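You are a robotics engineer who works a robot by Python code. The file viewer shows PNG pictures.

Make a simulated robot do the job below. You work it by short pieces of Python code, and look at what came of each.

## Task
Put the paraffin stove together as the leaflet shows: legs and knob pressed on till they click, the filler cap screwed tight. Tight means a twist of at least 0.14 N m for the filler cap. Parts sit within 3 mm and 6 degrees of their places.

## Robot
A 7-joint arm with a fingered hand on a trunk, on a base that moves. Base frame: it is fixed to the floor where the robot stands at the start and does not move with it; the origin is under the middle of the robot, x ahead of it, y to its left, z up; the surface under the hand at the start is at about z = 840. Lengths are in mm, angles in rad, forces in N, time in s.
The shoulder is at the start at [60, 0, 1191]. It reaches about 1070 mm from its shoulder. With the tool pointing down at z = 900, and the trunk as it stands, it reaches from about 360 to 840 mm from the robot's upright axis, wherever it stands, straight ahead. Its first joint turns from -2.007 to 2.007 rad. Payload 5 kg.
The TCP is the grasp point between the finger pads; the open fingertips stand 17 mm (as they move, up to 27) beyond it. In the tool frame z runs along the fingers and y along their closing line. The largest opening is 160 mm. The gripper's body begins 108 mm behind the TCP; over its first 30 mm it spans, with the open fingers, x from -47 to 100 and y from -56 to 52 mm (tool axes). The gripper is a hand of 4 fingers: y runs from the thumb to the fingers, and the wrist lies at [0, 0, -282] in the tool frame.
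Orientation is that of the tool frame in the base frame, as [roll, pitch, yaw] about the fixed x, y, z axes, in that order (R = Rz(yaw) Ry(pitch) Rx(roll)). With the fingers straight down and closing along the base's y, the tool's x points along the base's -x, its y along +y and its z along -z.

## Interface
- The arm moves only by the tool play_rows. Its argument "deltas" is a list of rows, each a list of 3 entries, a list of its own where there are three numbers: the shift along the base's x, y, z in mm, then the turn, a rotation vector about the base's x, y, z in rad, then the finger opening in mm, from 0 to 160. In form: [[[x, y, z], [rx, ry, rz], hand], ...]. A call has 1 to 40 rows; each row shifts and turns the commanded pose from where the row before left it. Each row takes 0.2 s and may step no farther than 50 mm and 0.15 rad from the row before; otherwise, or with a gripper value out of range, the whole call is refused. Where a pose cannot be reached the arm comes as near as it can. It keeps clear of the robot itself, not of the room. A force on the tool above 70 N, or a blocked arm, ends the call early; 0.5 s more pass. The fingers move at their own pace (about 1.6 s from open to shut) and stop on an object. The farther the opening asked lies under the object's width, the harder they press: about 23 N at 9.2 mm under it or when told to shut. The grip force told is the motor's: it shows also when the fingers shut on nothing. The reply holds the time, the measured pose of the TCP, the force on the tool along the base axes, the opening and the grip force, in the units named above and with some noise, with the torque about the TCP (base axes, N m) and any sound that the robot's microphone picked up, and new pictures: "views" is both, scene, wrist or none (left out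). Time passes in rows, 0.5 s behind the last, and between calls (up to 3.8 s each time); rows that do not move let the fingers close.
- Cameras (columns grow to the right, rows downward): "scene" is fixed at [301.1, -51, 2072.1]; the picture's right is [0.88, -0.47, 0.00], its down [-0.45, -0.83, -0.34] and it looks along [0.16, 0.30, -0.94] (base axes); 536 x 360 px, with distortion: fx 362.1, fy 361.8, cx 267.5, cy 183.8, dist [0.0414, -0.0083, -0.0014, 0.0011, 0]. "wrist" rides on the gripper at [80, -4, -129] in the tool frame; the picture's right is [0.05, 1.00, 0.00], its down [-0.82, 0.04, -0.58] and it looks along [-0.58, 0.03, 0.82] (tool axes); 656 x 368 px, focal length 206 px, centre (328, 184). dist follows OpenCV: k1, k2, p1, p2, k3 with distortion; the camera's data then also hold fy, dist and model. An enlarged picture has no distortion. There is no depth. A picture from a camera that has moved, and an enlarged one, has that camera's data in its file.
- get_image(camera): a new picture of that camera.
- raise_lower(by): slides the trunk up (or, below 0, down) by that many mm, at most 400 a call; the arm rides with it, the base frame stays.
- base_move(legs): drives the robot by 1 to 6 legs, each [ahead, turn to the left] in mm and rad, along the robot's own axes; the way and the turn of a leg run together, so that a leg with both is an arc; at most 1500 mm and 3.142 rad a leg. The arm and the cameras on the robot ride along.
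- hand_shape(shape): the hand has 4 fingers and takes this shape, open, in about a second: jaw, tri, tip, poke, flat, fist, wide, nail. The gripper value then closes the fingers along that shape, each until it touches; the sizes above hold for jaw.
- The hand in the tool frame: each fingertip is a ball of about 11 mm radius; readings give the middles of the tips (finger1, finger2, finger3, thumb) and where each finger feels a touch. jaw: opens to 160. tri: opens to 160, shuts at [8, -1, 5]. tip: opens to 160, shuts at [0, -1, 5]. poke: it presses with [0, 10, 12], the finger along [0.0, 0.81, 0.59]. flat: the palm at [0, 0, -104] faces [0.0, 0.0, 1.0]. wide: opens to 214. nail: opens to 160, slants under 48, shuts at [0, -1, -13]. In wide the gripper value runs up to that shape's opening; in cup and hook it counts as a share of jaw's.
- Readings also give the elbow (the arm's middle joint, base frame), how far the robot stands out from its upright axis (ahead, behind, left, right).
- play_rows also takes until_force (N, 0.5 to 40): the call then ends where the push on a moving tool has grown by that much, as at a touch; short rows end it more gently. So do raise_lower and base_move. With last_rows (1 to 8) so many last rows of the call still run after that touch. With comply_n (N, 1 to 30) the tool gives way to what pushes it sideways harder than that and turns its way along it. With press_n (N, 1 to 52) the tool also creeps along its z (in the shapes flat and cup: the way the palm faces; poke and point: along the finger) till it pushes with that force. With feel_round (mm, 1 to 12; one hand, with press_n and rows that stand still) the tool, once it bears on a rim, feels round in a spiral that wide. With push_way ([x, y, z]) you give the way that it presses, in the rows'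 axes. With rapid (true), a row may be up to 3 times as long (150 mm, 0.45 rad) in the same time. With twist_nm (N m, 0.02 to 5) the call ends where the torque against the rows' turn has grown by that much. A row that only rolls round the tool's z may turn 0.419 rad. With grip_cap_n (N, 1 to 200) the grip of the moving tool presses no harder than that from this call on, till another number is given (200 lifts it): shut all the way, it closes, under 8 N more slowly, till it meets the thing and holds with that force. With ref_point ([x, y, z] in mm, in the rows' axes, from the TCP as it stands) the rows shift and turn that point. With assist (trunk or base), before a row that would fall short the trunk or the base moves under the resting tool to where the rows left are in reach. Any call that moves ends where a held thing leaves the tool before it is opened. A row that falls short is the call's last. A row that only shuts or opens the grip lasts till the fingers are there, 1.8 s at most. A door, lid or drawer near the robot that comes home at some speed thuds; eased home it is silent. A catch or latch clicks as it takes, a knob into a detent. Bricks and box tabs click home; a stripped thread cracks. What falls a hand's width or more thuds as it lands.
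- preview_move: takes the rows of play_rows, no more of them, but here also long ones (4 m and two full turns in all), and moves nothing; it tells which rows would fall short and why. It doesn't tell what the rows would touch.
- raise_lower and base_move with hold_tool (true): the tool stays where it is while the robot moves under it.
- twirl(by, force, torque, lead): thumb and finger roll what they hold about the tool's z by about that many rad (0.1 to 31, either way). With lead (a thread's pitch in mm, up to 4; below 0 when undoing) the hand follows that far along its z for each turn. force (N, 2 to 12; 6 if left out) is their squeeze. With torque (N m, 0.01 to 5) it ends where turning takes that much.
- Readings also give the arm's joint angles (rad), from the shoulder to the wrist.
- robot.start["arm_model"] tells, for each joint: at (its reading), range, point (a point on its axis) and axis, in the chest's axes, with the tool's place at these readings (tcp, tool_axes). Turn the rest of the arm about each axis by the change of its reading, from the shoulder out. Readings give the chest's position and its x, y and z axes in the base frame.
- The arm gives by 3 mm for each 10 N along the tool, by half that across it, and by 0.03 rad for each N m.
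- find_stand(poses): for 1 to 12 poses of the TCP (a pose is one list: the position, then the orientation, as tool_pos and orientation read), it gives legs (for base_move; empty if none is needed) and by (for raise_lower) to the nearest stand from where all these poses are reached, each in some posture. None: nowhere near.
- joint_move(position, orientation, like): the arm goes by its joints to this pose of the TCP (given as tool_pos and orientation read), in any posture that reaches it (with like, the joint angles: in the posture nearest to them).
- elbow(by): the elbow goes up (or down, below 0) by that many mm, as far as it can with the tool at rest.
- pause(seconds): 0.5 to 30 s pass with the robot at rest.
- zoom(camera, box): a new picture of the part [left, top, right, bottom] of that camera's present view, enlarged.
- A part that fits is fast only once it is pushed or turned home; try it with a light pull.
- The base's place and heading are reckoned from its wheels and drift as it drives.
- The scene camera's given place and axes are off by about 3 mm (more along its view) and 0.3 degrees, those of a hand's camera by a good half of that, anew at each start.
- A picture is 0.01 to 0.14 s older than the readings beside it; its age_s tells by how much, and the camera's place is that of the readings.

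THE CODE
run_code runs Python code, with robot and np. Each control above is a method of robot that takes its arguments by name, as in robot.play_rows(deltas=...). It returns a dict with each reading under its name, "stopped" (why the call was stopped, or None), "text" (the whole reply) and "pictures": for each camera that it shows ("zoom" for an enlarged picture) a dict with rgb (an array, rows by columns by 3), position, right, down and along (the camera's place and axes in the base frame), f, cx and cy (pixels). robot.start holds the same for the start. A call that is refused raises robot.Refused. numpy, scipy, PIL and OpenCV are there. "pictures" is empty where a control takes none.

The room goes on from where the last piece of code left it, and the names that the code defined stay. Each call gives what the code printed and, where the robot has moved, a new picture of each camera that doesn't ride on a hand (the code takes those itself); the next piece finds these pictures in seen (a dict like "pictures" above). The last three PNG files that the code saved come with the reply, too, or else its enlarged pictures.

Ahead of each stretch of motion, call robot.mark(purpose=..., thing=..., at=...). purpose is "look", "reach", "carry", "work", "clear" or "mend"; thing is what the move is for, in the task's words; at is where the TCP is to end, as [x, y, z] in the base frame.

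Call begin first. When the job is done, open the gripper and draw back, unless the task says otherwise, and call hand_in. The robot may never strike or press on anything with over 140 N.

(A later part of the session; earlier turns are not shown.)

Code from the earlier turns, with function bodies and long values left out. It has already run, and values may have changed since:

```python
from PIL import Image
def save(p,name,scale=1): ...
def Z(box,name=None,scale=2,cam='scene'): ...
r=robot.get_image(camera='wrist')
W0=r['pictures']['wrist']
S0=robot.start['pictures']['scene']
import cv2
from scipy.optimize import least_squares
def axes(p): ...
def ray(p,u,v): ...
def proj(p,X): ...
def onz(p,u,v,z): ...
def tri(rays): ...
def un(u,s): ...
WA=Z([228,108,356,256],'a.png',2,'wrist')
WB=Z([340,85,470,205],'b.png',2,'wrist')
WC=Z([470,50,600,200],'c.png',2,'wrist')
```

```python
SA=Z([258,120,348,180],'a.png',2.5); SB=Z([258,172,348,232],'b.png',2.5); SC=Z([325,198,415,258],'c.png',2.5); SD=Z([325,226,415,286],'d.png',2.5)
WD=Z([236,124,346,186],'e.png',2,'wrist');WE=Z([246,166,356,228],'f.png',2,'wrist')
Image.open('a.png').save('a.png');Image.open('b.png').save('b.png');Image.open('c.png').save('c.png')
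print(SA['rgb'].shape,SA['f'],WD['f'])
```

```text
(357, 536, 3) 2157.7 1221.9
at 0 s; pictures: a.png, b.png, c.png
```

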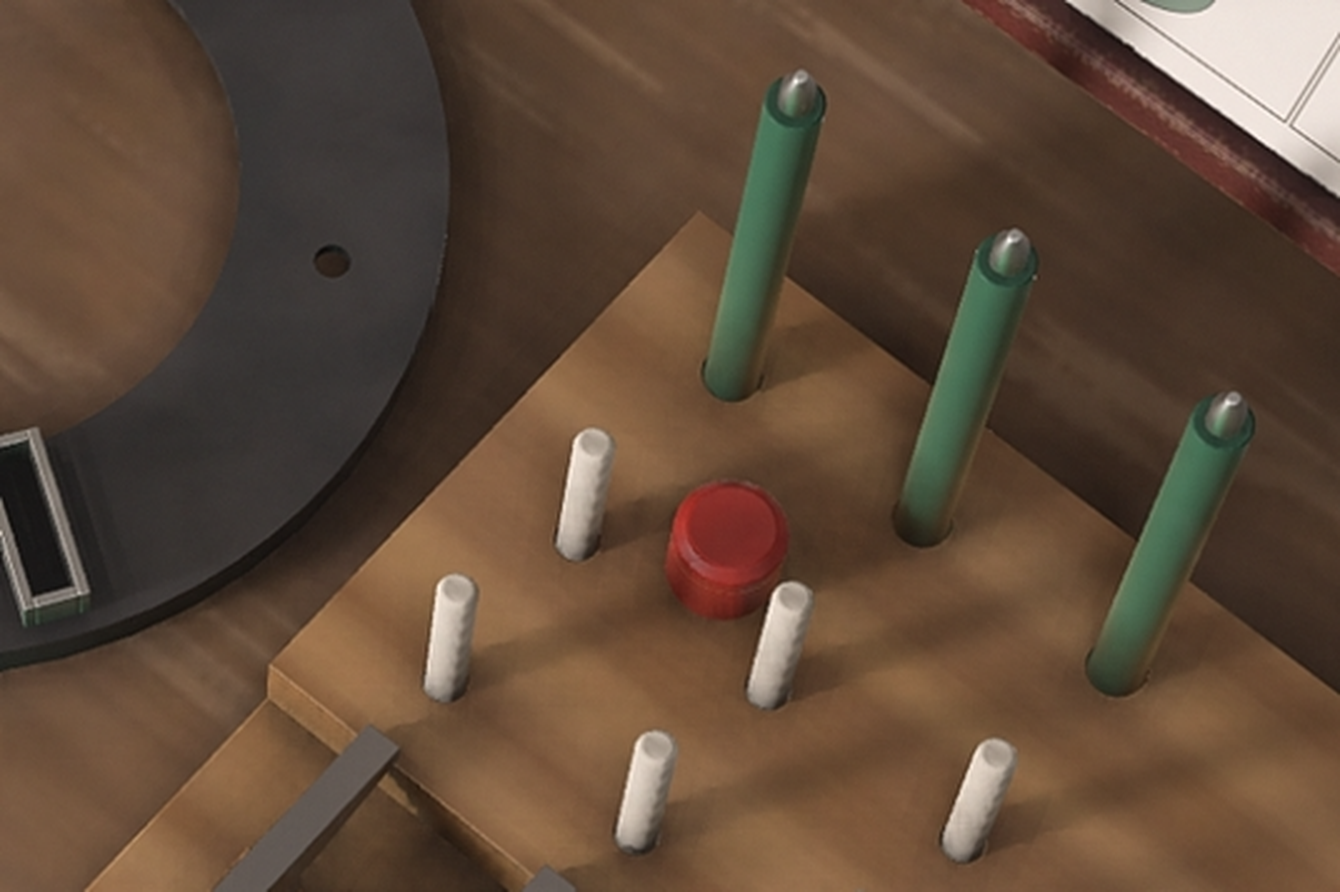

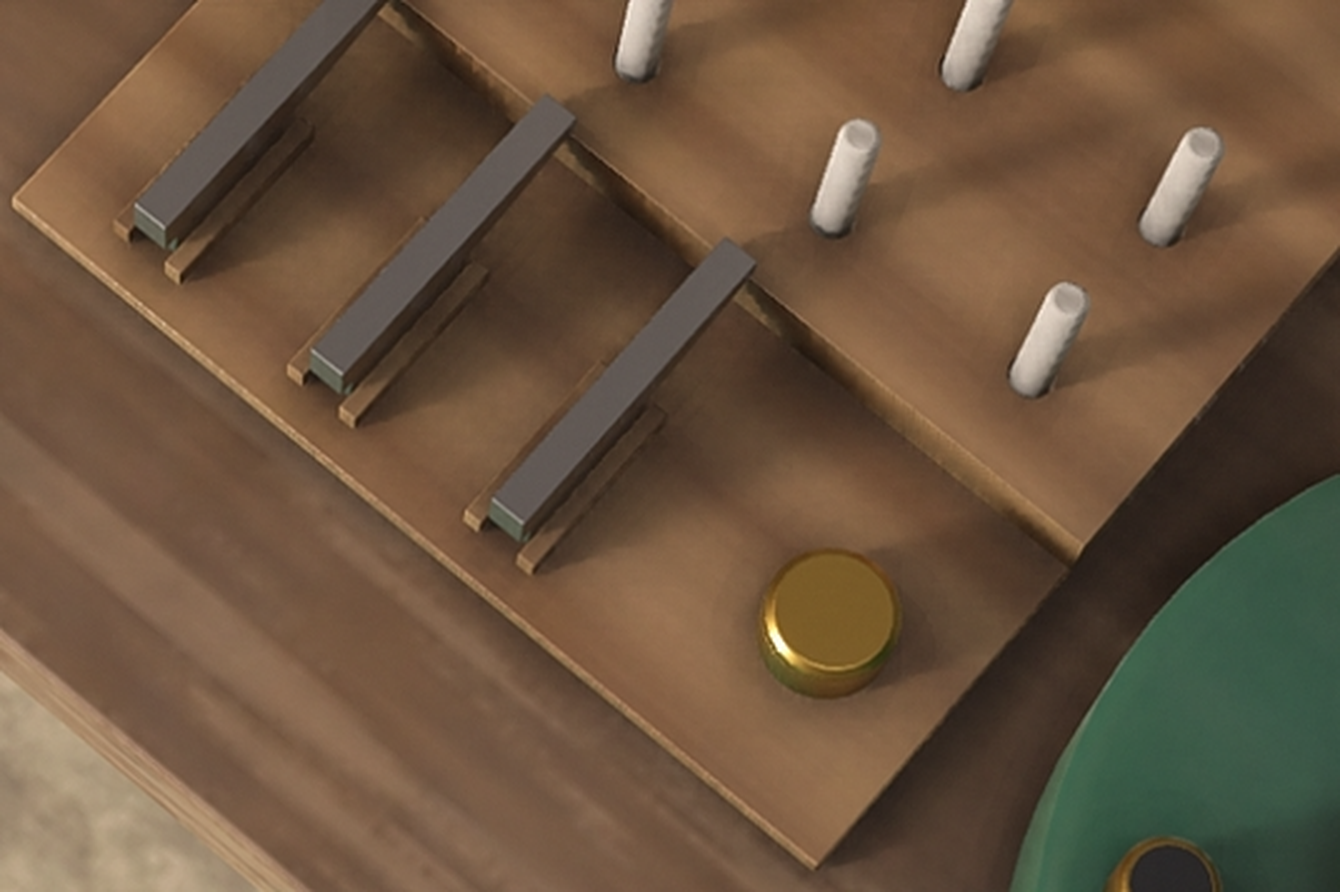

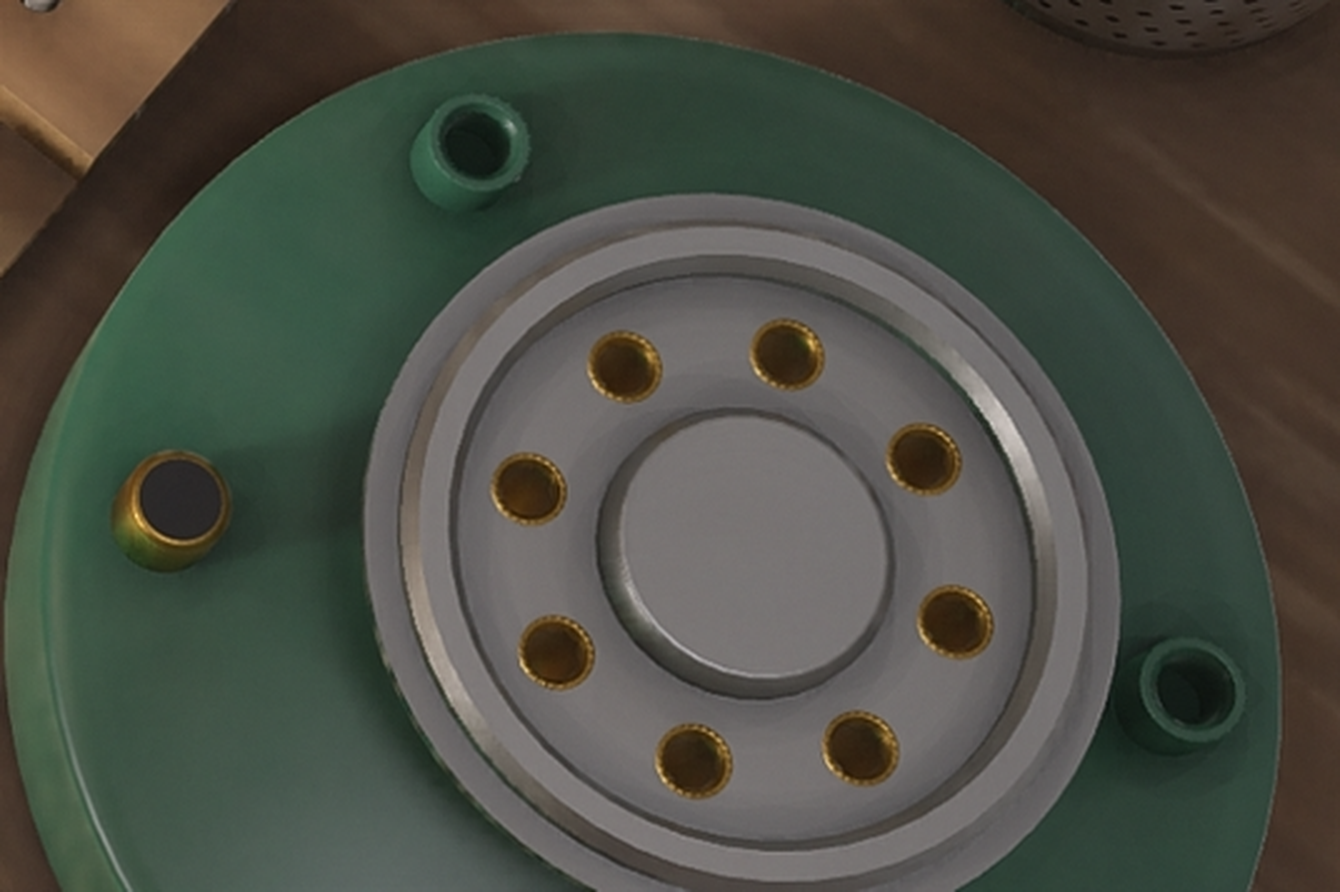

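View /workdir/runs/start0/d.png

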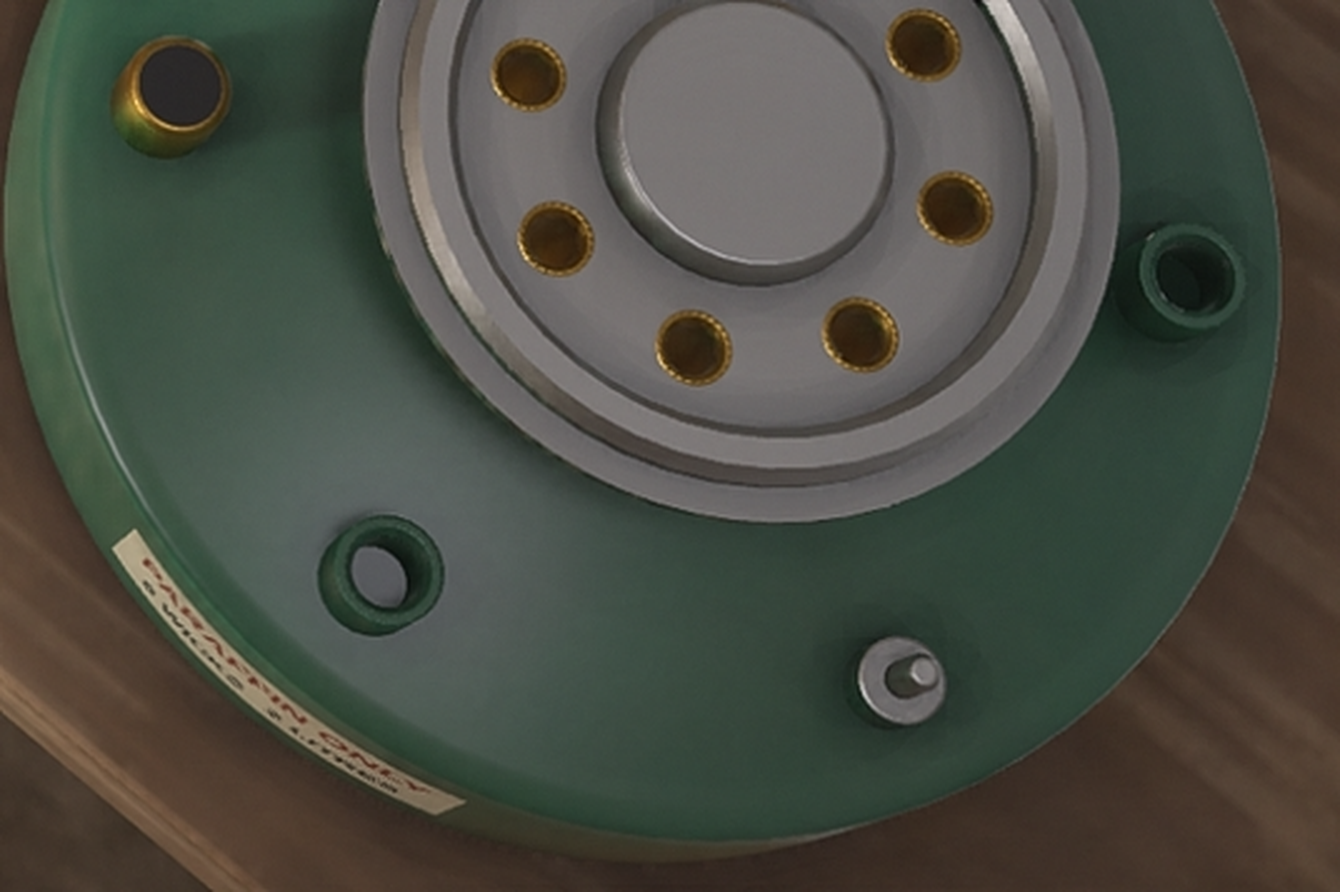

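View /workdir/runs/start0/e.png

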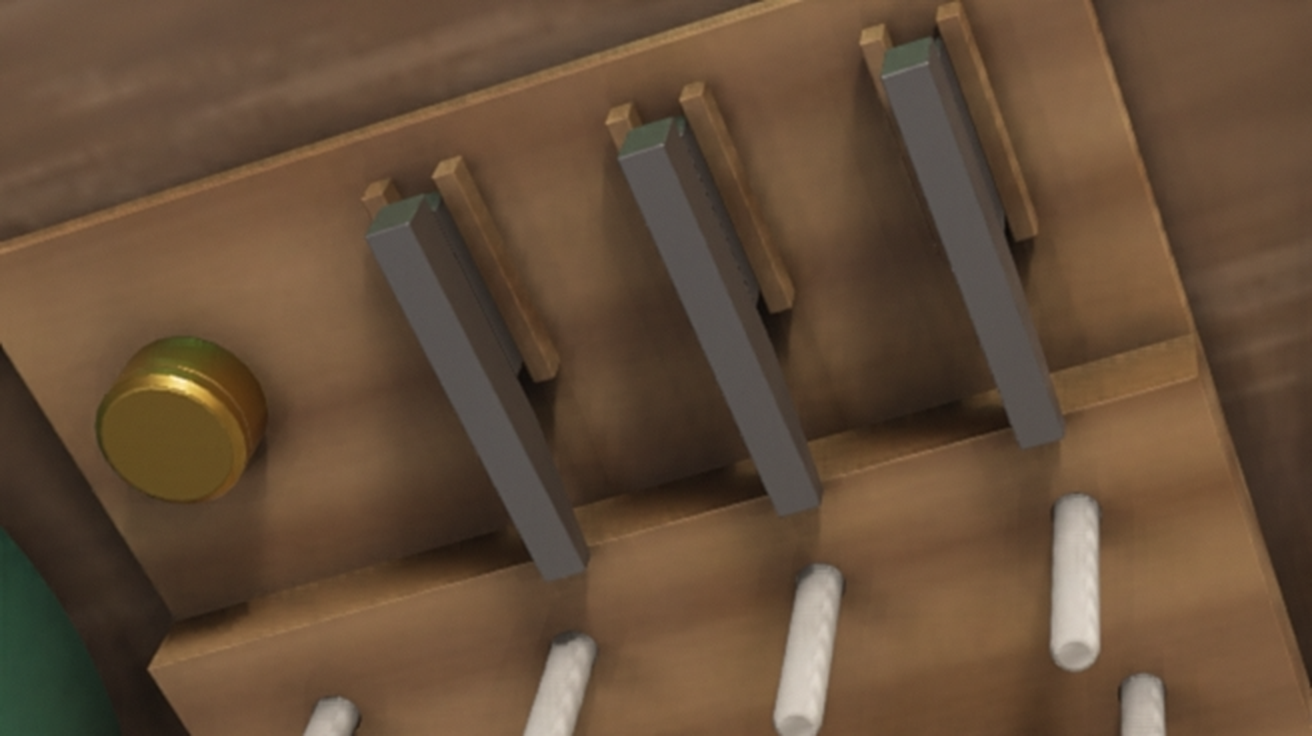

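View /workdir/runs/start0/f.png

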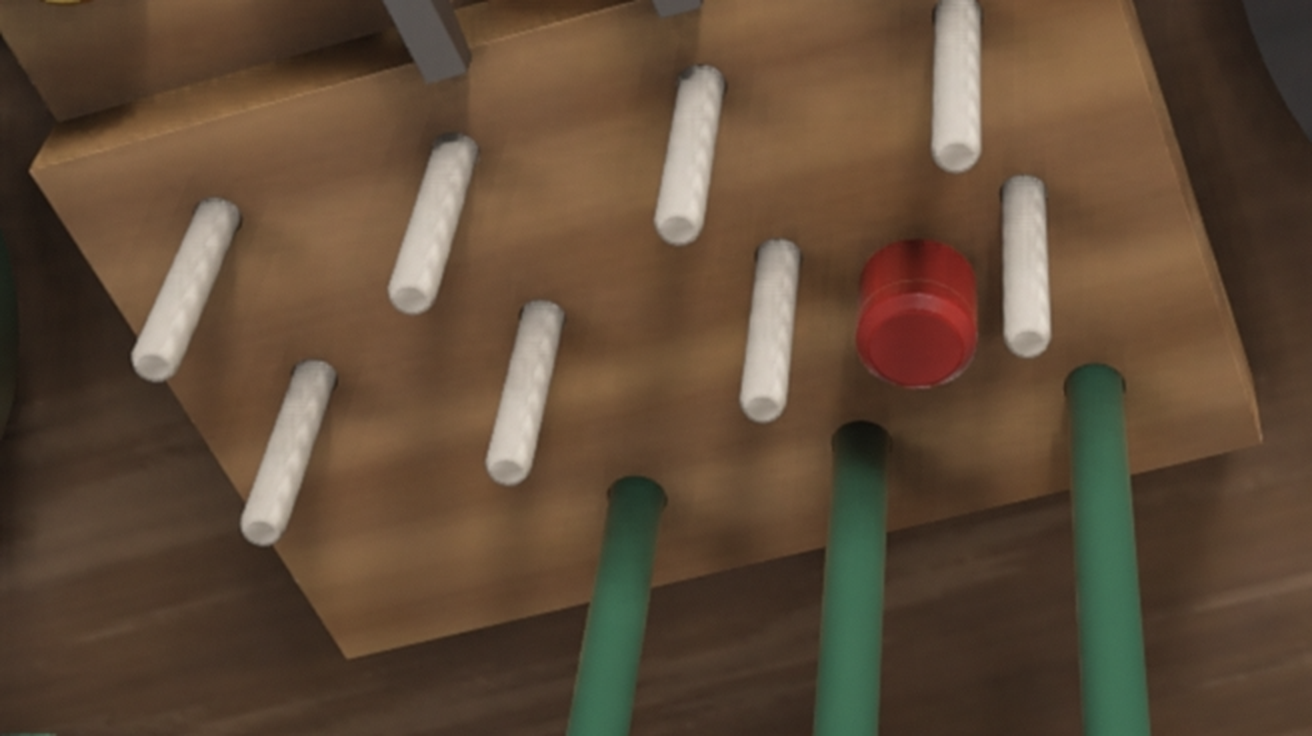

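```python
def R_(p,uv,s): return ray(p,un(uv[0],s),un(uv[1],s))
M0={
'F1':(SA,(457,589),WE,(957,156)),'B1':(SA,(594,443),WE,(1028,341)),'F2':(SA,(655,745),WE,(679,229)),'B2':(SA,(793,597),WE,(763,407)),
'F3':(SB,(859,135),WE,(411,298)),'B3':(SA,(996,753),WE,(508,470)),'F4':(SB,(1068,297),WE,(153,366)),'B4':(SB,(1201,143),WE,(261,530)),
'B1b':(SA,(578,540),WE,(1024,192)),'F2b':(SA,(637,835),WE,(702,83)),'B2b':(SA,(769,690),WE,(778,256)),'B4b':(SB,(1161,226),WE,(314,377)),'F4b':(SB,(1031,378),WE,(218,215)),
'knob':(SA,(731,526),WE,(917,346)),'cap':(SB,(832,606),WD,(167,445)),
'L1':(SA,(801,76),WA,(898,654)),'L2':(SA,(1015,235),WA,(776,679)),'L3':(SA,(1232,398),WA,(659,702)),
'L1b':(SA,(733,375),WE,(1095,385)),'L2b':(SA,(923,520),WE,(862,441)),'L3b':(SA,(1118,668),WE,(637,496)),
'blkFL':(SA,(270,667),WD,(1197,378)),'blkBL':(SA,(699,211),WE,(1260,443)),'blkFR':(SB,(1083,547),WD,(150,668)),
'plFL':(SB,(13,200),WA,(820,42)),'plFR':(SB,(817,863),WA,(357,190)),
'S1a':(SB,(134,203),WD,(930,63)),'S1b':(SB,(166,228),WD,(883,79)),'S1c':(SA,(370,725),WD,(1063,438)),'S1d':(SA,(401,748),WD,(1020,448)),
'S2a':(SB,(311,348),WD,(665,143)),'S2b':(SB,(344,372),WD,(619,158)),'S2c':(SB,(546,94),WD,(820,506)),'S2d':(SB,(577,118),WD,(779,516)),
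'S3a':(SB,(492,497),WD,(410,222)),'S3b':(SB,(525,521),WD,(366,237)),'S3c':(SB,(726,238),WD,(585,571)),'S3d':(SB,(756,262),WD,(545,580)),
'ringH':(SA,(332,261),WB,(432,568)),'sockL':(SC,(476,142),WA,(335,507)),
}
P0={}
for k,(a,ua,b,ub) in M0.items():
    X,e=tri([R_(a,ua,2.5),R_(b,ub,2)]); P0[k]=X; print(k,X,e)
```

```text
F1 [607.48 364.25 918.82] [0.66, 0.66]
B1 [654.56 381.75 918.22] [0.76, 0.76]
F2 [628.08 308.07 919.61] [0.74, 0.74]
B2 [675.53 325.36 918.53] [0.73, 0.73]
F3 [649.09 251.43 919.14] [0.6, 0.6]
B3 [696.44 269.14 918.92] [0.89, 0.89]
F4 [670.11 195.14 919.8 ] [0.88, 0.88]
B4 [716.65 212.55 919.47] [0.72, 0.72]
B1b [655.13 381.92 861.87] [0.89, 0.89]
F2b [628.59 307.62 862.76] [0.82, 0.82]
B2b [675.77 325.01 862.93] [0.85, 0.85]
B4b [717.19 212.04 864.05] [0.51, 0.51]
F4b [670.29 194.47 863.18] [0.52, 0.52]
knob [682.05 358.62 886.98] [0.92, 0.92]
cap [599.31 168.18 866.15] [0.96, 0.96]
L1 [ 711.59  402.98 1011.74] [0.56, 0.56]
L2 [ 732.68  346.49 1011.79] [0.67, 0.67]
L3 [ 753.3   290.08 1011.75] [0.91, 0.91]
L1b [711.73 402.88 861.65] [0.64, 0.64]
L2b [732.48 346.27 862.23] [0.84, 0.84]
L3b [753.55 289.74 862.62] [0.95, 0.95]
blkFL [571.99 387.7  864.36] [0.33, 0.33]
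blkBL [726.69 445.4  863.54] [0.79, 0.79]
blkFR [659.22 153.41 863.6 ] [0.44, 0.44]
plFL [482.44 354.37 842.41] [0.96, 0.96]
plFR [569.92 120.88 843.83] [1.18, 1.18]
S1a [503.48 330.68 871.81] [0.41, 0.41]
S1b [507.21 321.64 871.59] [0.4, 0.4]
S1c [583.98 360.08 871.86] [0.6, 0.6]
S1d [587.51 351.28 871.26] [0.95, 0.95]
S2a [522.69 279.07 871.69] [0.67, 0.67]
S2b [526.37 270.02 872.03] [0.9, 0.9]
S2c [603.15 308.37 871.86] [0.39, 0.39]
S2d [606.57 299.54 871.43] [0.59, 0.59]
S3a [542.09 227.29 871.65] [0.69, 0.69]
S3b [545.66 218.37 872.35] [0.87, 0.87]
S3c [622.53 256.63 871.66] [0.42, 0.42]
S3d [625.43 247.86 871.9 ] [0.68, 0.68]
ringH [642.73 483.05 849.29] [0.79, 0.79]
sockL [718.67 106.56 920.86] [1.2, 1.2]
at 0 s; pictures: none, as the robot has not moved
```

```python
def OZ(p,uv,s,z): return onz(p,un(uv[0],s),un(uv[1],s),z)
def circ(pts):
    pts=np.array(pts)[:,:2]; A=np.c_[2*pts,np.ones(len(pts))]; b=(pts**2).sum(1); s=np.linalg.lstsq(A,b,rcond=None)[0]
    c=s[:2]; r=np.sqrt(s[2]+c@c); return c,r,np.std(np.linalg.norm(pts-c,axis=1))
sk=[OZ(SC,(476,142),2.5,920.9),OZ(SC,(1193,689),2.5,920.9),OZ(SD,(390,567),2.5,920.9)]
print(np.array(sk),circ(sk))
hol=[(624,367),(787,354),(924,459),(955,622),(861,748),(694,761),(556,652),(528,489)]
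for z in (940,950,960,970):
    print(z,circ([OZ(SC,h,2.5,z) for h in hol]))
tankedge=[(SC,(600,32)),(SC,(850,85)),(SC,(1100,255)),(SC,(1240,480)),(SC,(1280,700)),(SD,(1200,580)),(SD,(1000,770)),(SC,(300,115)),(SC,(160,240))]
for z in (880,890,900,910): print('tank',z,circ([OZ(p,uv,2.5,z) for p,uv in tankedge]))
for z in (915,920,925,930,935): print(z,'neck',OZ(SD,(181,85),2.5,z),'spindle',OZ(SD,(922,671),2.5,z),OZ(SD,(902,680),2.5,z))
SE=Z([375,150,450,205],'a.png',2.5);SF=Z([375,270,450,325],'b.png',2.5); WF=Z([70,130,180,230],'c.png',2,'wrist')
```

```text
[[719.69 107.3  920.9 ]
 [788.13 -67.9  920.9 ]
 [603.13 -38.37 920.9 ]] (array([704.15,   0.27]), np.float64(108.15696323944638), np.float64(4.9253929985475256e-11))
940 (array([712.31,   1.32]), np.float64(46.09314065199474), np.float64(0.07571567652643323))
950 (array([708.68,   0.86]), np.float64(45.685993397757635), np.float64(0.07504686920823003))
960 (array([705.05,   0.39]), np.float64(45.27884614351908), np.float64(0.07437806188969118))
970 (array([701.42,  -0.07]), np.float64(44.87169888928812), np.float64(0.07370925457105994))
tank 880 (array([709.85,   0.61]), np.float64(136.99053760947268), np.float64(0.2729217261688504))
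tank 890 (array([706.42,   0.17]), np.float64(135.84138453834322), np.float64(0.2706323064375844))
tank 900 (array([702.99,  -0.26]), np.float64(134.69223146721043), np.float64(0.26834288670630857))
tank 910 (array([699.56,  -0.69]), np.float64(133.54307839607705), np.float64(0.2660534669750691))
915 neck [620.78  70.38 915.  ] spindle [ 691.22 -109.29  915.  ] [ 686.48 -108.83  915.  ]
920 neck [619.4   69.85 920.  ] spindle [ 689.54 -109.04  920.  ] [ 684.81 -108.58  920.  ]
925 neck [618.02  69.33 925.  ] spindle [ 687.85 -108.78  925.  ] [ 683.15 -108.33  925.  ]
930 neck [616.63  68.8  930.  ] spindle [ 686.17 -108.53  930.  ] [ 681.48 -108.08  930.  ]
935 neck [615.25  68.28 935.  ] spindle [ 684.48 -108.28  935.  ] [ 679.82 -107.83  935.  ]
at 0 s; pictures: a.png, b.png, c.png
```

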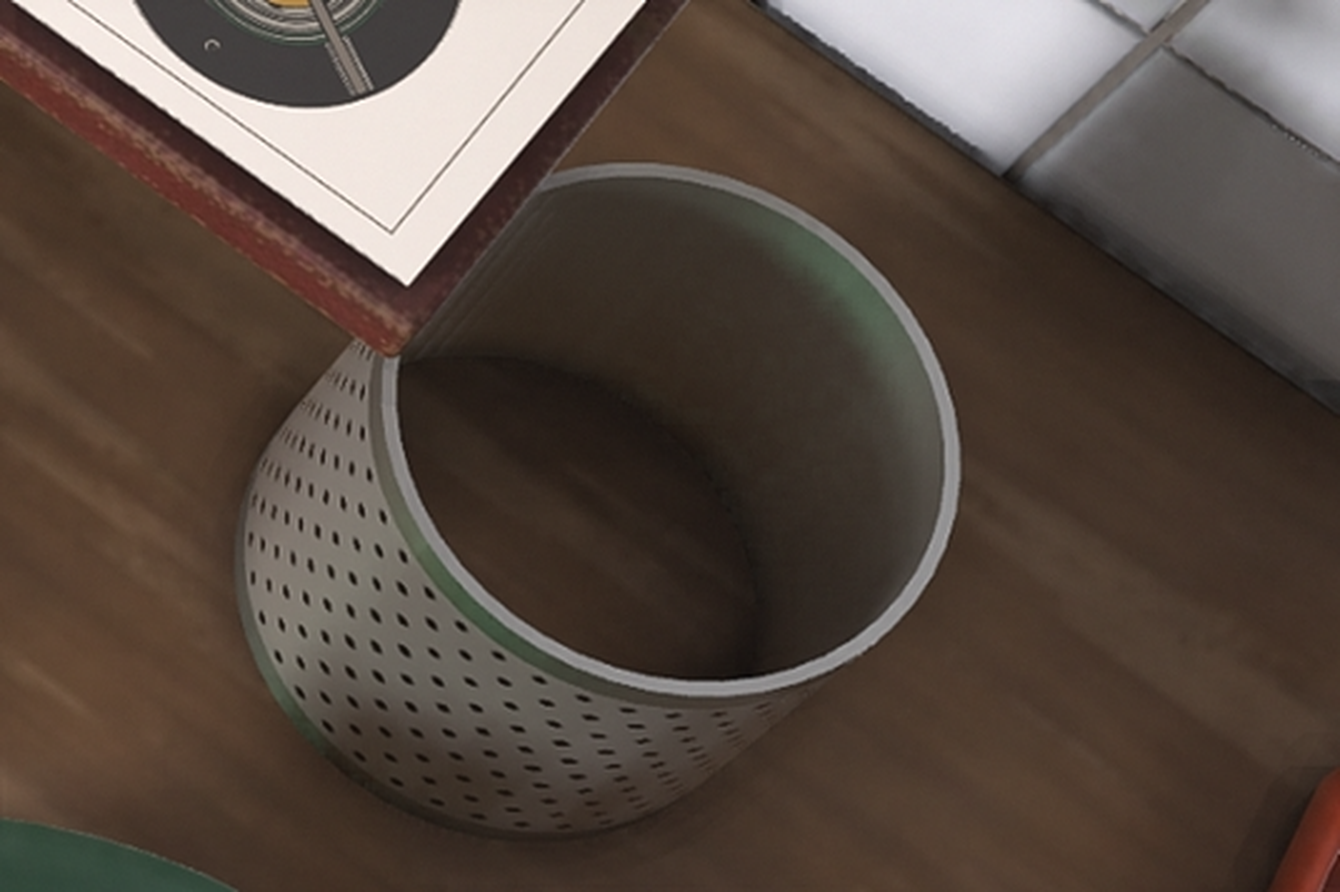

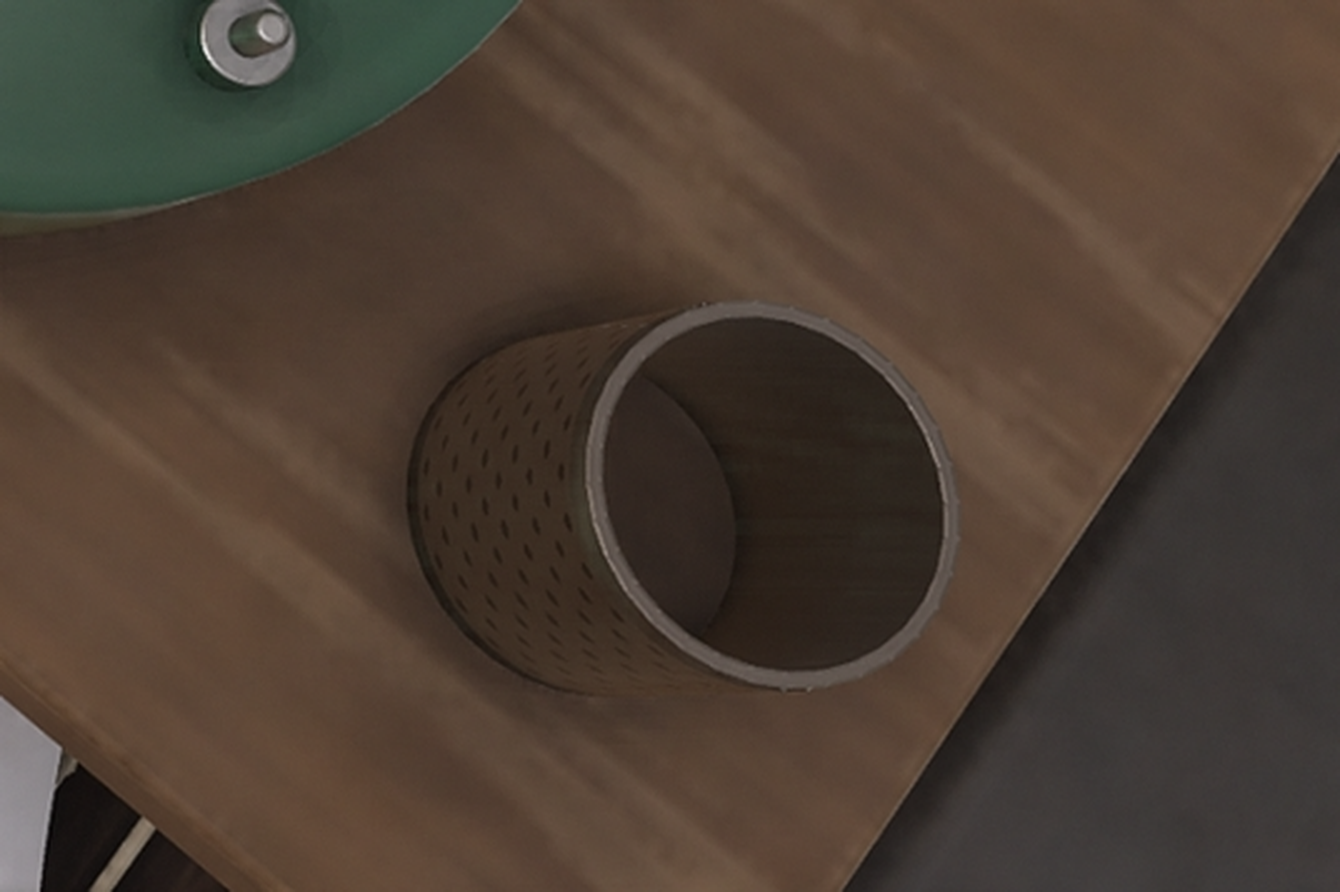

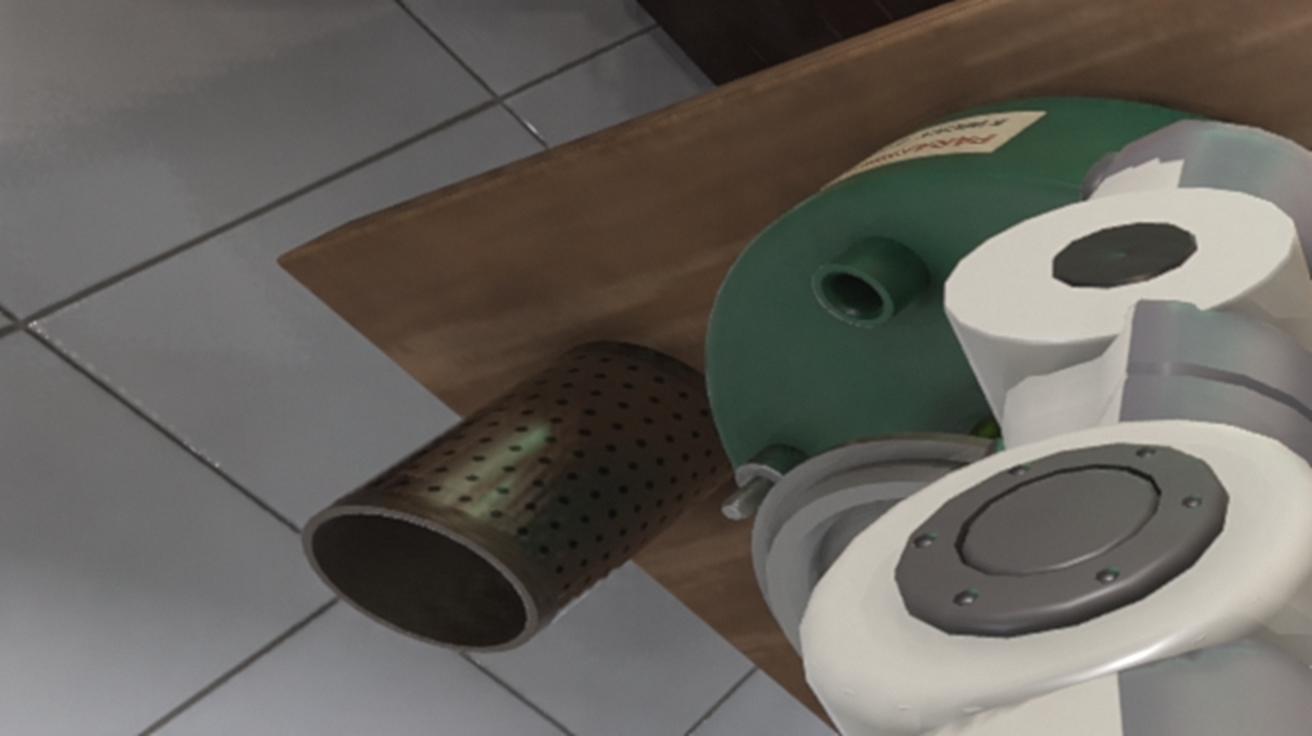

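```python
def T2(a,ua,sa,b,ub,sb): return tri([R_(a,ua,sa),R_(b,ub,sb)])
print('sockF',T2(SD,(390,567),2.5,WF,(853,295),2))
print('spindle top',T2(SD,(922,671),2.5,WF,(733,510),2))
print('inner top',T2(SF,(772,495),2.5,WF,(421,578),2))
print('table corner',T2(S0,(1028,860),2.5,WF,(277,261),2))
print('leaf LL',T2(S0,(737,236),2.5,W0,(796,477),2)); print('leaf LR',T2(SE,(408,287),2.5,W0,(494,535),2))
for uv in [(1255,521),(1028,860),(760,170),(0,20),(530,445)]: print(uv,OZ(S0,uv,2.5,840))
# outer sleeve
top=[(640,162),(800,205),(910,310),(960,470),(925,590),(830,670),(720,697),(580,672),(450,570),(385,430)]
bot=[(237,540),(255,650),(330,757),(430,820),(540,840)]
print('outer bot',circ([OZ(SE,u,2.5,840) for u in bot]))
for z in (920,930,940,950,960): print(z,circ([OZ(SE,u,2.5,z) for u in top]))
top=[(745,301),(860,337),(935,425),(958,520),(920,630),(800,690),(680,650),(600,540),(590,430),(650,330)]
bot=[(407,490),(420,570),(470,645),(540,687),(425,410),(470,365)]
print('inner bot',circ([OZ(SF,u,2.5,840) for u in bot]))
for z in (930,940,950,960): print(z,circ([OZ(SF,u,2.5,z) for u in top]))
# white shelf front edge
def plane(p,u1,u2,s):
    o,d1=R_(p,u1,s);_,d2=R_(p,u2,s);n=np.cross(d1,d2);return o,n/np.linalg.norm(n)
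o,n=plane(W0,(1113,603),(1312,575),2)
for uv in [(519,65),(646,160)]:
    a,d=R_(S0,uv,2.5); print('yellow',a+d*((o-a)@n)/(d@n))
```

```text
sockF (array([601.85, -38.78, 921.81]), [1.08, 1.08])
spindle top (array([ 685.35, -108.85,  930.19]), [0.79, 0.79])
inner top (array([ 715.5 , -221.72,  937.85]), [1.08, 1.08])
table corner (array([ 653.83, -327.68,  837.59]), [1.3, 1.3])
leaf LL (array([731.43, 549.24, 984.91]), [0.1, 0.1])
leaf LR (array([880.12, 150.31, 984.28]), [1.77, 1.77])
(1255, 521) [1188.57 -119.99  840.  ]
(1028, 860) [ 654.43 -326.81  840.  ]
(760, 170) [883.69 720.18 840.  ]
(0, 20) [-114.44 1593.    840.  ]
(530, 445) [346.92 463.1  840.  ]
outer bot (array([935.81, 109.48]), np.float64(59.2041539291337), np.float64(0.07483404362015715))
920 (array([946.13, 111.91]), np.float64(60.17196047301925), np.float64(0.2986959994147014))
930 (array([940.53, 110.49]), np.float64(59.64967976411851), np.float64(0.29610337725155417))
940 (array([934.94, 109.08]), np.float64(59.1273990552153), np.float64(0.2935107550884152))
950 (array([929.34, 107.66]), np.float64(58.605118346318484), np.float64(0.29091813292524277))
960 (array([923.74, 106.25]), np.float64(58.08283763741021), np.float64(0.288325510762142))
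inner bot (array([ 715.92, -221.03]), np.float64(34.11888817791989), np.float64(0.25345037120976344))
930 (array([ 719.63, -222.1 ]), np.float64(34.11326172787615), np.float64(0.21445942408439958))
940 (array([ 715.97, -220.6 ]), np.float64(33.814572806346355), np.float64(0.21258166010501317))
950 (array([ 712.3, -219.1]), np.float64(33.515883884831275), np.float64(0.21070389612566154))
960 (array([ 708.64, -217.61]), np.float64(33.217194963285735), np.float64(0.20882613214632242))
yellow [ 531.52  758.59 1205.51]
yellow [ 600.91  563.18 1209.25]
at 0 s; pictures: none, as the robot has not moved
```

```python
nn=np.array([0.937,0.350,0]);nn/=np.linalg.norm(nn);uu=np.array([nn[1],-nn[0],0]);zz=np.array([0,0,1.])
def NU(X): return np.array([X[0]*nn[0]+X[1]*nn[1],X[0]*uu[0]+X[1]*uu[1]]+list(X[2:]))
for z in (150,200,250,300,350,400): print('base',z,circ([OZ(S0,u,2.5,z) for u in [(500,686),(580,698),(640,745),(670,810),(677,870)]]))
for uv in [(310,322),(520,520),(680,650),(810,770)]: print('band',NU(OZ(S0,uv,2.5,0)))
for z in (1150,1200,1250,1300,1350,1400,1500,1600): print('red shelf',z,NU(OZ(S0,(830,63),2.5,z)),NU(OZ(S0,(1340,365),2.5,z)))
print('white corner',NU(OZ(S0,(648,175),2.5,1190)),NU(OZ(S0,(648,168),2.5,1205)))
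SG=Z([170,35,260,95],'a.png',2.5); SH=Z([270,0,536,177],'b.png',2.5); SI=Z([150,200,390,360],'c.png',2.5)
```

```text
base 150 (array([-31.16,  -7.46]), np.float64(327.16683926313226), np.float64(0.8601599833515715))
base 200 (array([-22.52,  -8.59]), np.float64(318.65617802638485), np.float64(0.8377844570170522))
base 250 (array([-13.88,  -9.73]), np.float64(310.1455167896374), np.float64(0.81540893068252))
base 300 (array([ -5.23, -10.86]), np.float64(301.6348555528893), np.float64(0.7930334043480178))
base 350 (array([  3.41, -11.99]), np.float64(293.1241943161417), np.float64(0.7706578780134706))
base 400 (array([ 12.05, -13.12]), np.float64(284.6135330793941), np.float64(0.7482823516789764))
band [  510.38 -1288.38     0.  ]
band [ 486.07 -514.06    0.  ]
band [505.97 -27.28   0.  ]
band [498.16 350.51   0.  ]
red shelf 1150 [1058.93 -271.18 1150.  ] [1088.51  413.33 1150.  ]
red shelf 1200 [1015.84 -248.17 1200.  ] [1043.81  399.23 1200.  ]
red shelf 1250 [ 972.75 -225.16 1250.  ] [ 999.11  385.12 1250.  ]
red shelf 1300 [ 929.66 -202.15 1300.  ] [ 954.42  371.01 1300.  ]
red shelf 1350 [ 886.56 -179.14 1350.  ] [ 909.72  356.9  1350.  ]
red shelf 1400 [ 843.47 -156.14 1400.  ] [ 865.02  342.79 1400.  ]
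red shelf 1500 [ 757.29 -110.12 1500.  ] [ 775.63  314.57 1500.  ]
red shelf 1600 [ 671.1  -64.1 1600. ] [ 686.24  286.35 1600.  ]
white corner [ 756.92 -312.07 1190.  ] [ 755.71 -310.54 1205.  ]
at 0 s; pictures: a.png, b.png, c.png
```

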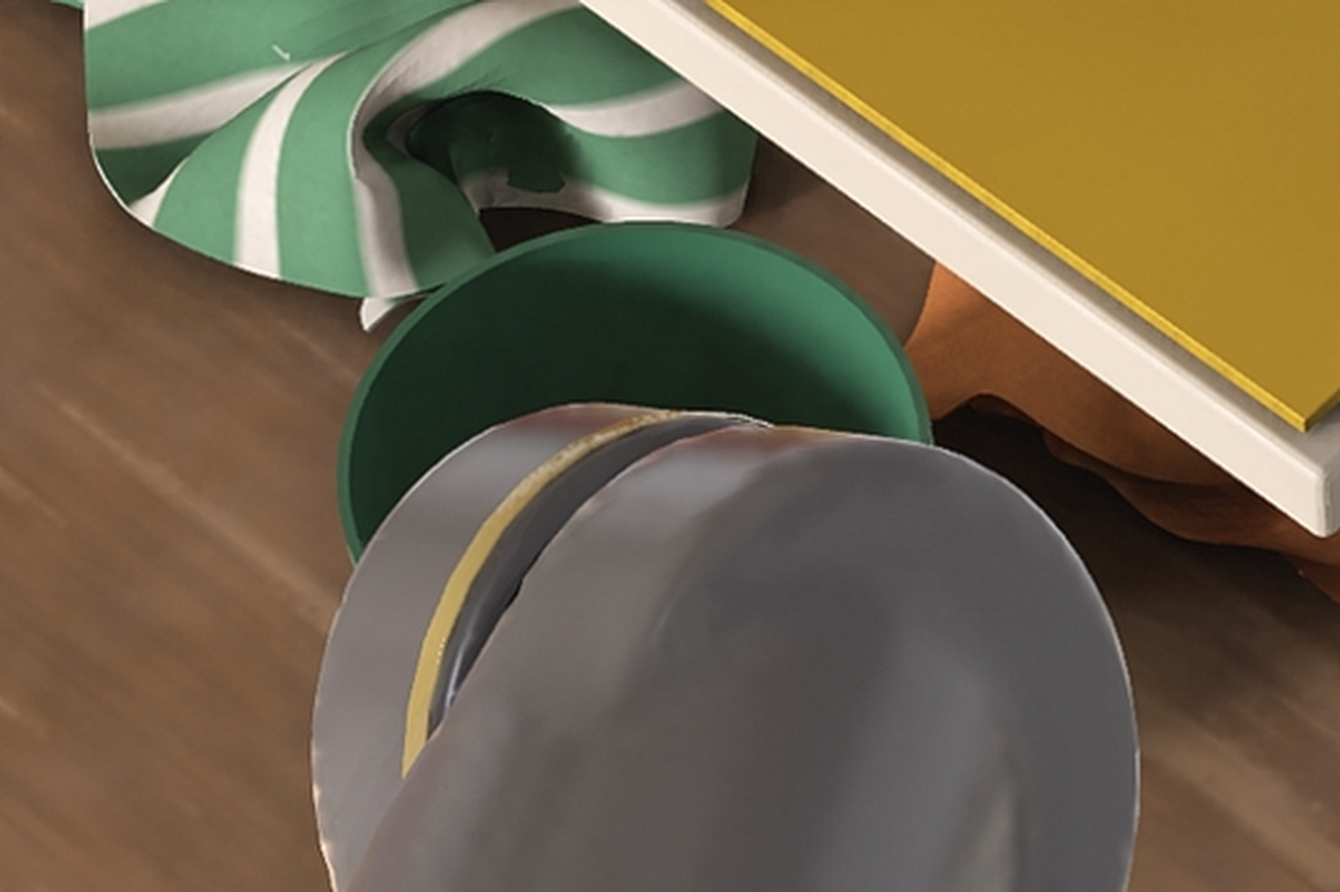

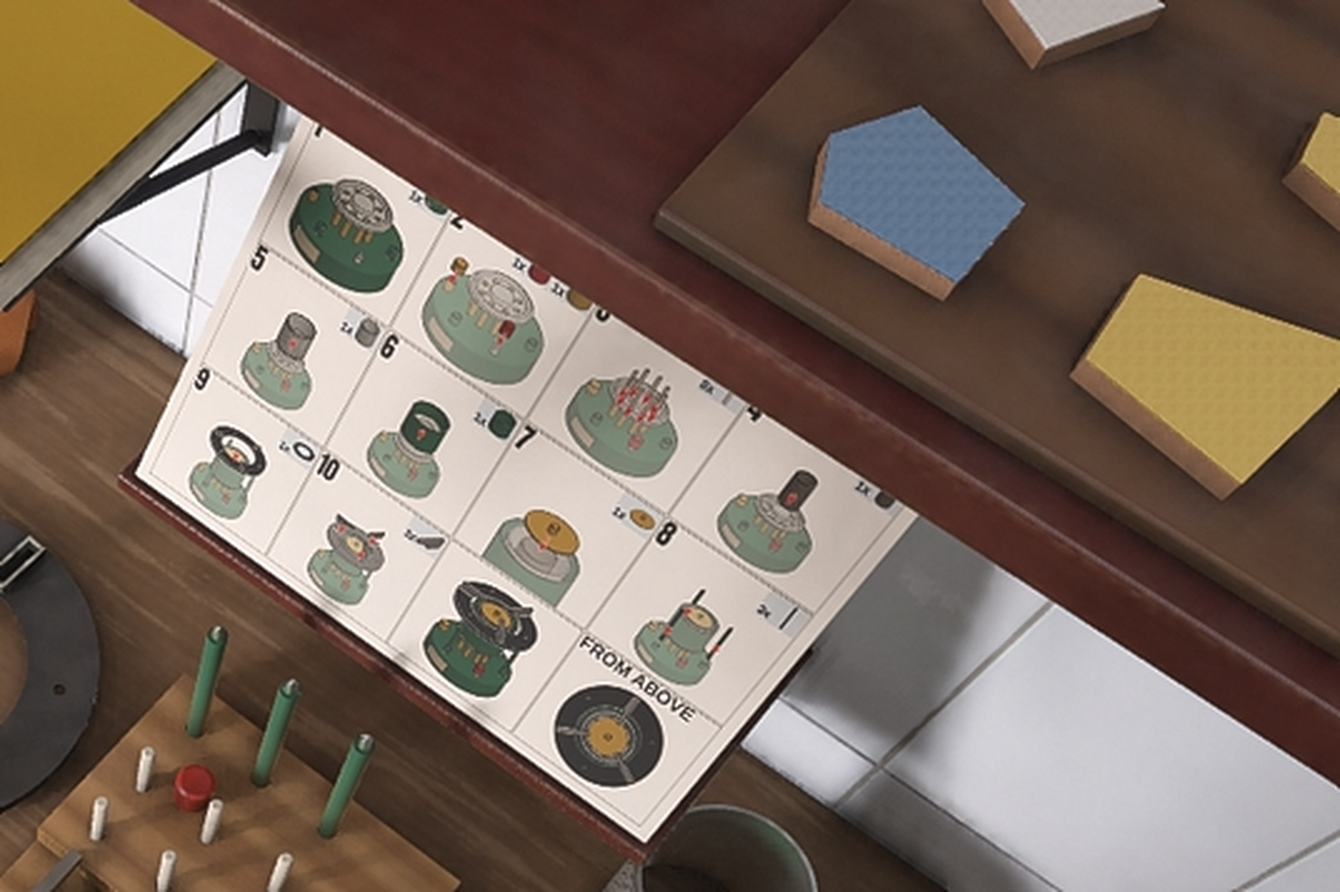

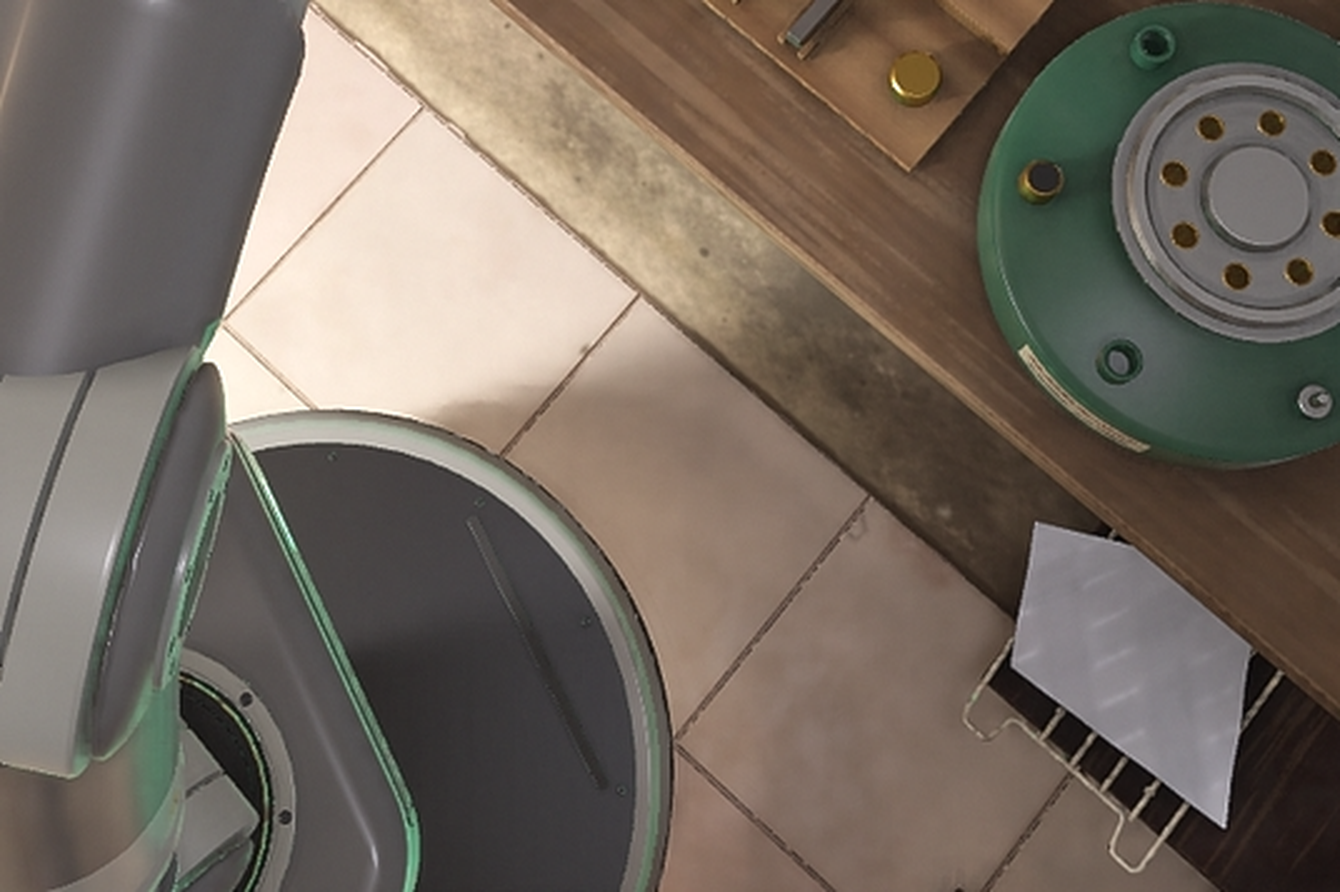

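```python
def fitcirc(obs,x0):
    # obs: list of (pic, [(u,v)..], scale); horizontal circle x,y,z,r
    def res(q):
        out=[]
        for p,pts,s in obs:
            for uv in pts:
                X=OZ(p,uv,s,q[2]); out.append(np.hypot(X[0]-q[0],X[1]-q[1])-q[3])
        return out
    s=least_squares(res,x0); return s.x,np.std(s.fun)
q,e=fitcirc([(SG,[(338,490),(360,390),(440,285),(540,236),(640,222),(760,238),(860,300),(915,380),(932,440)],2.5),(WC,[(850,414),(920,440),(938,490),(900,580),(780,420),(680,462),(610,525)],2)],[500,750,940,70]);print('shield',q,e,NU(q[:3]))
for z in (845,855,865): print('spreader',z,circ([OZ(WC,u,2,z) for u in [(690,45),(765,85),(750,175),(680,262),(580,298),(520,270),(505,220),(540,135),(620,68)]]))
print('ring out',circ([OZ(WB,u,2,849.3) for u in [(312,430),(340,560),(430,638),(570,671),(720,650),(860,110),(710,72),(560,105)]]))
print('ring in',circ([OZ(WB,u,2,849.3) for u in [(441,440),(470,520),(540,565),(640,573),(760,520),(838,370),(780,245),(680,220),(560,255)]]))
for uv in [(310,118),(905,510),(1340,795)]:
    print([NU(OZ(SH,uv,2.5,z)) for z in (1200,1400)])
Wr=Z([345,120,455,182],'a.png',2,'wrist'); Sr=Z([215,115,305,175],'b.png',2.5); Ss=Z([160,80,250,140],'c.png',2.5)
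```

```text
shield [539.63 830.7  933.69  75.45] 0.9630572305691013 [ 796.2  -589.36  933.69]
spreader 845 (array([395.41, 765.16]), np.float64(51.09304792953809), np.float64(0.9217465013513881))
spreader 855 (array([394.11, 756.63]), np.float64(50.03434407686583), np.float64(0.9026469053846744))
spreader 865 (array([392.8 , 748.09]), np.float64(48.97564022420756), np.float64(0.8835473094179874))
ring out (array([563.2 , 555.28]), np.float64(136.5915297697593), np.float64(1.2251688030076489))
ring in (array([561.13, 555.67]), np.float64(81.68597336222767), np.float64(0.7295649556855961))
[array([1016.65, -255.3 , 1200.  ]), array([ 844.1 , -161.64, 1400.  ])]
[array([1016.11,  157.93, 1200.  ]), array([ 843.68,  156.83, 1400.  ])]
[array([1016.59,  417.89, 1200.  ]), array([ 844.05,  357.17, 1400.  ])]
at 0 s; pictures: a.png, b.png, c.png
```

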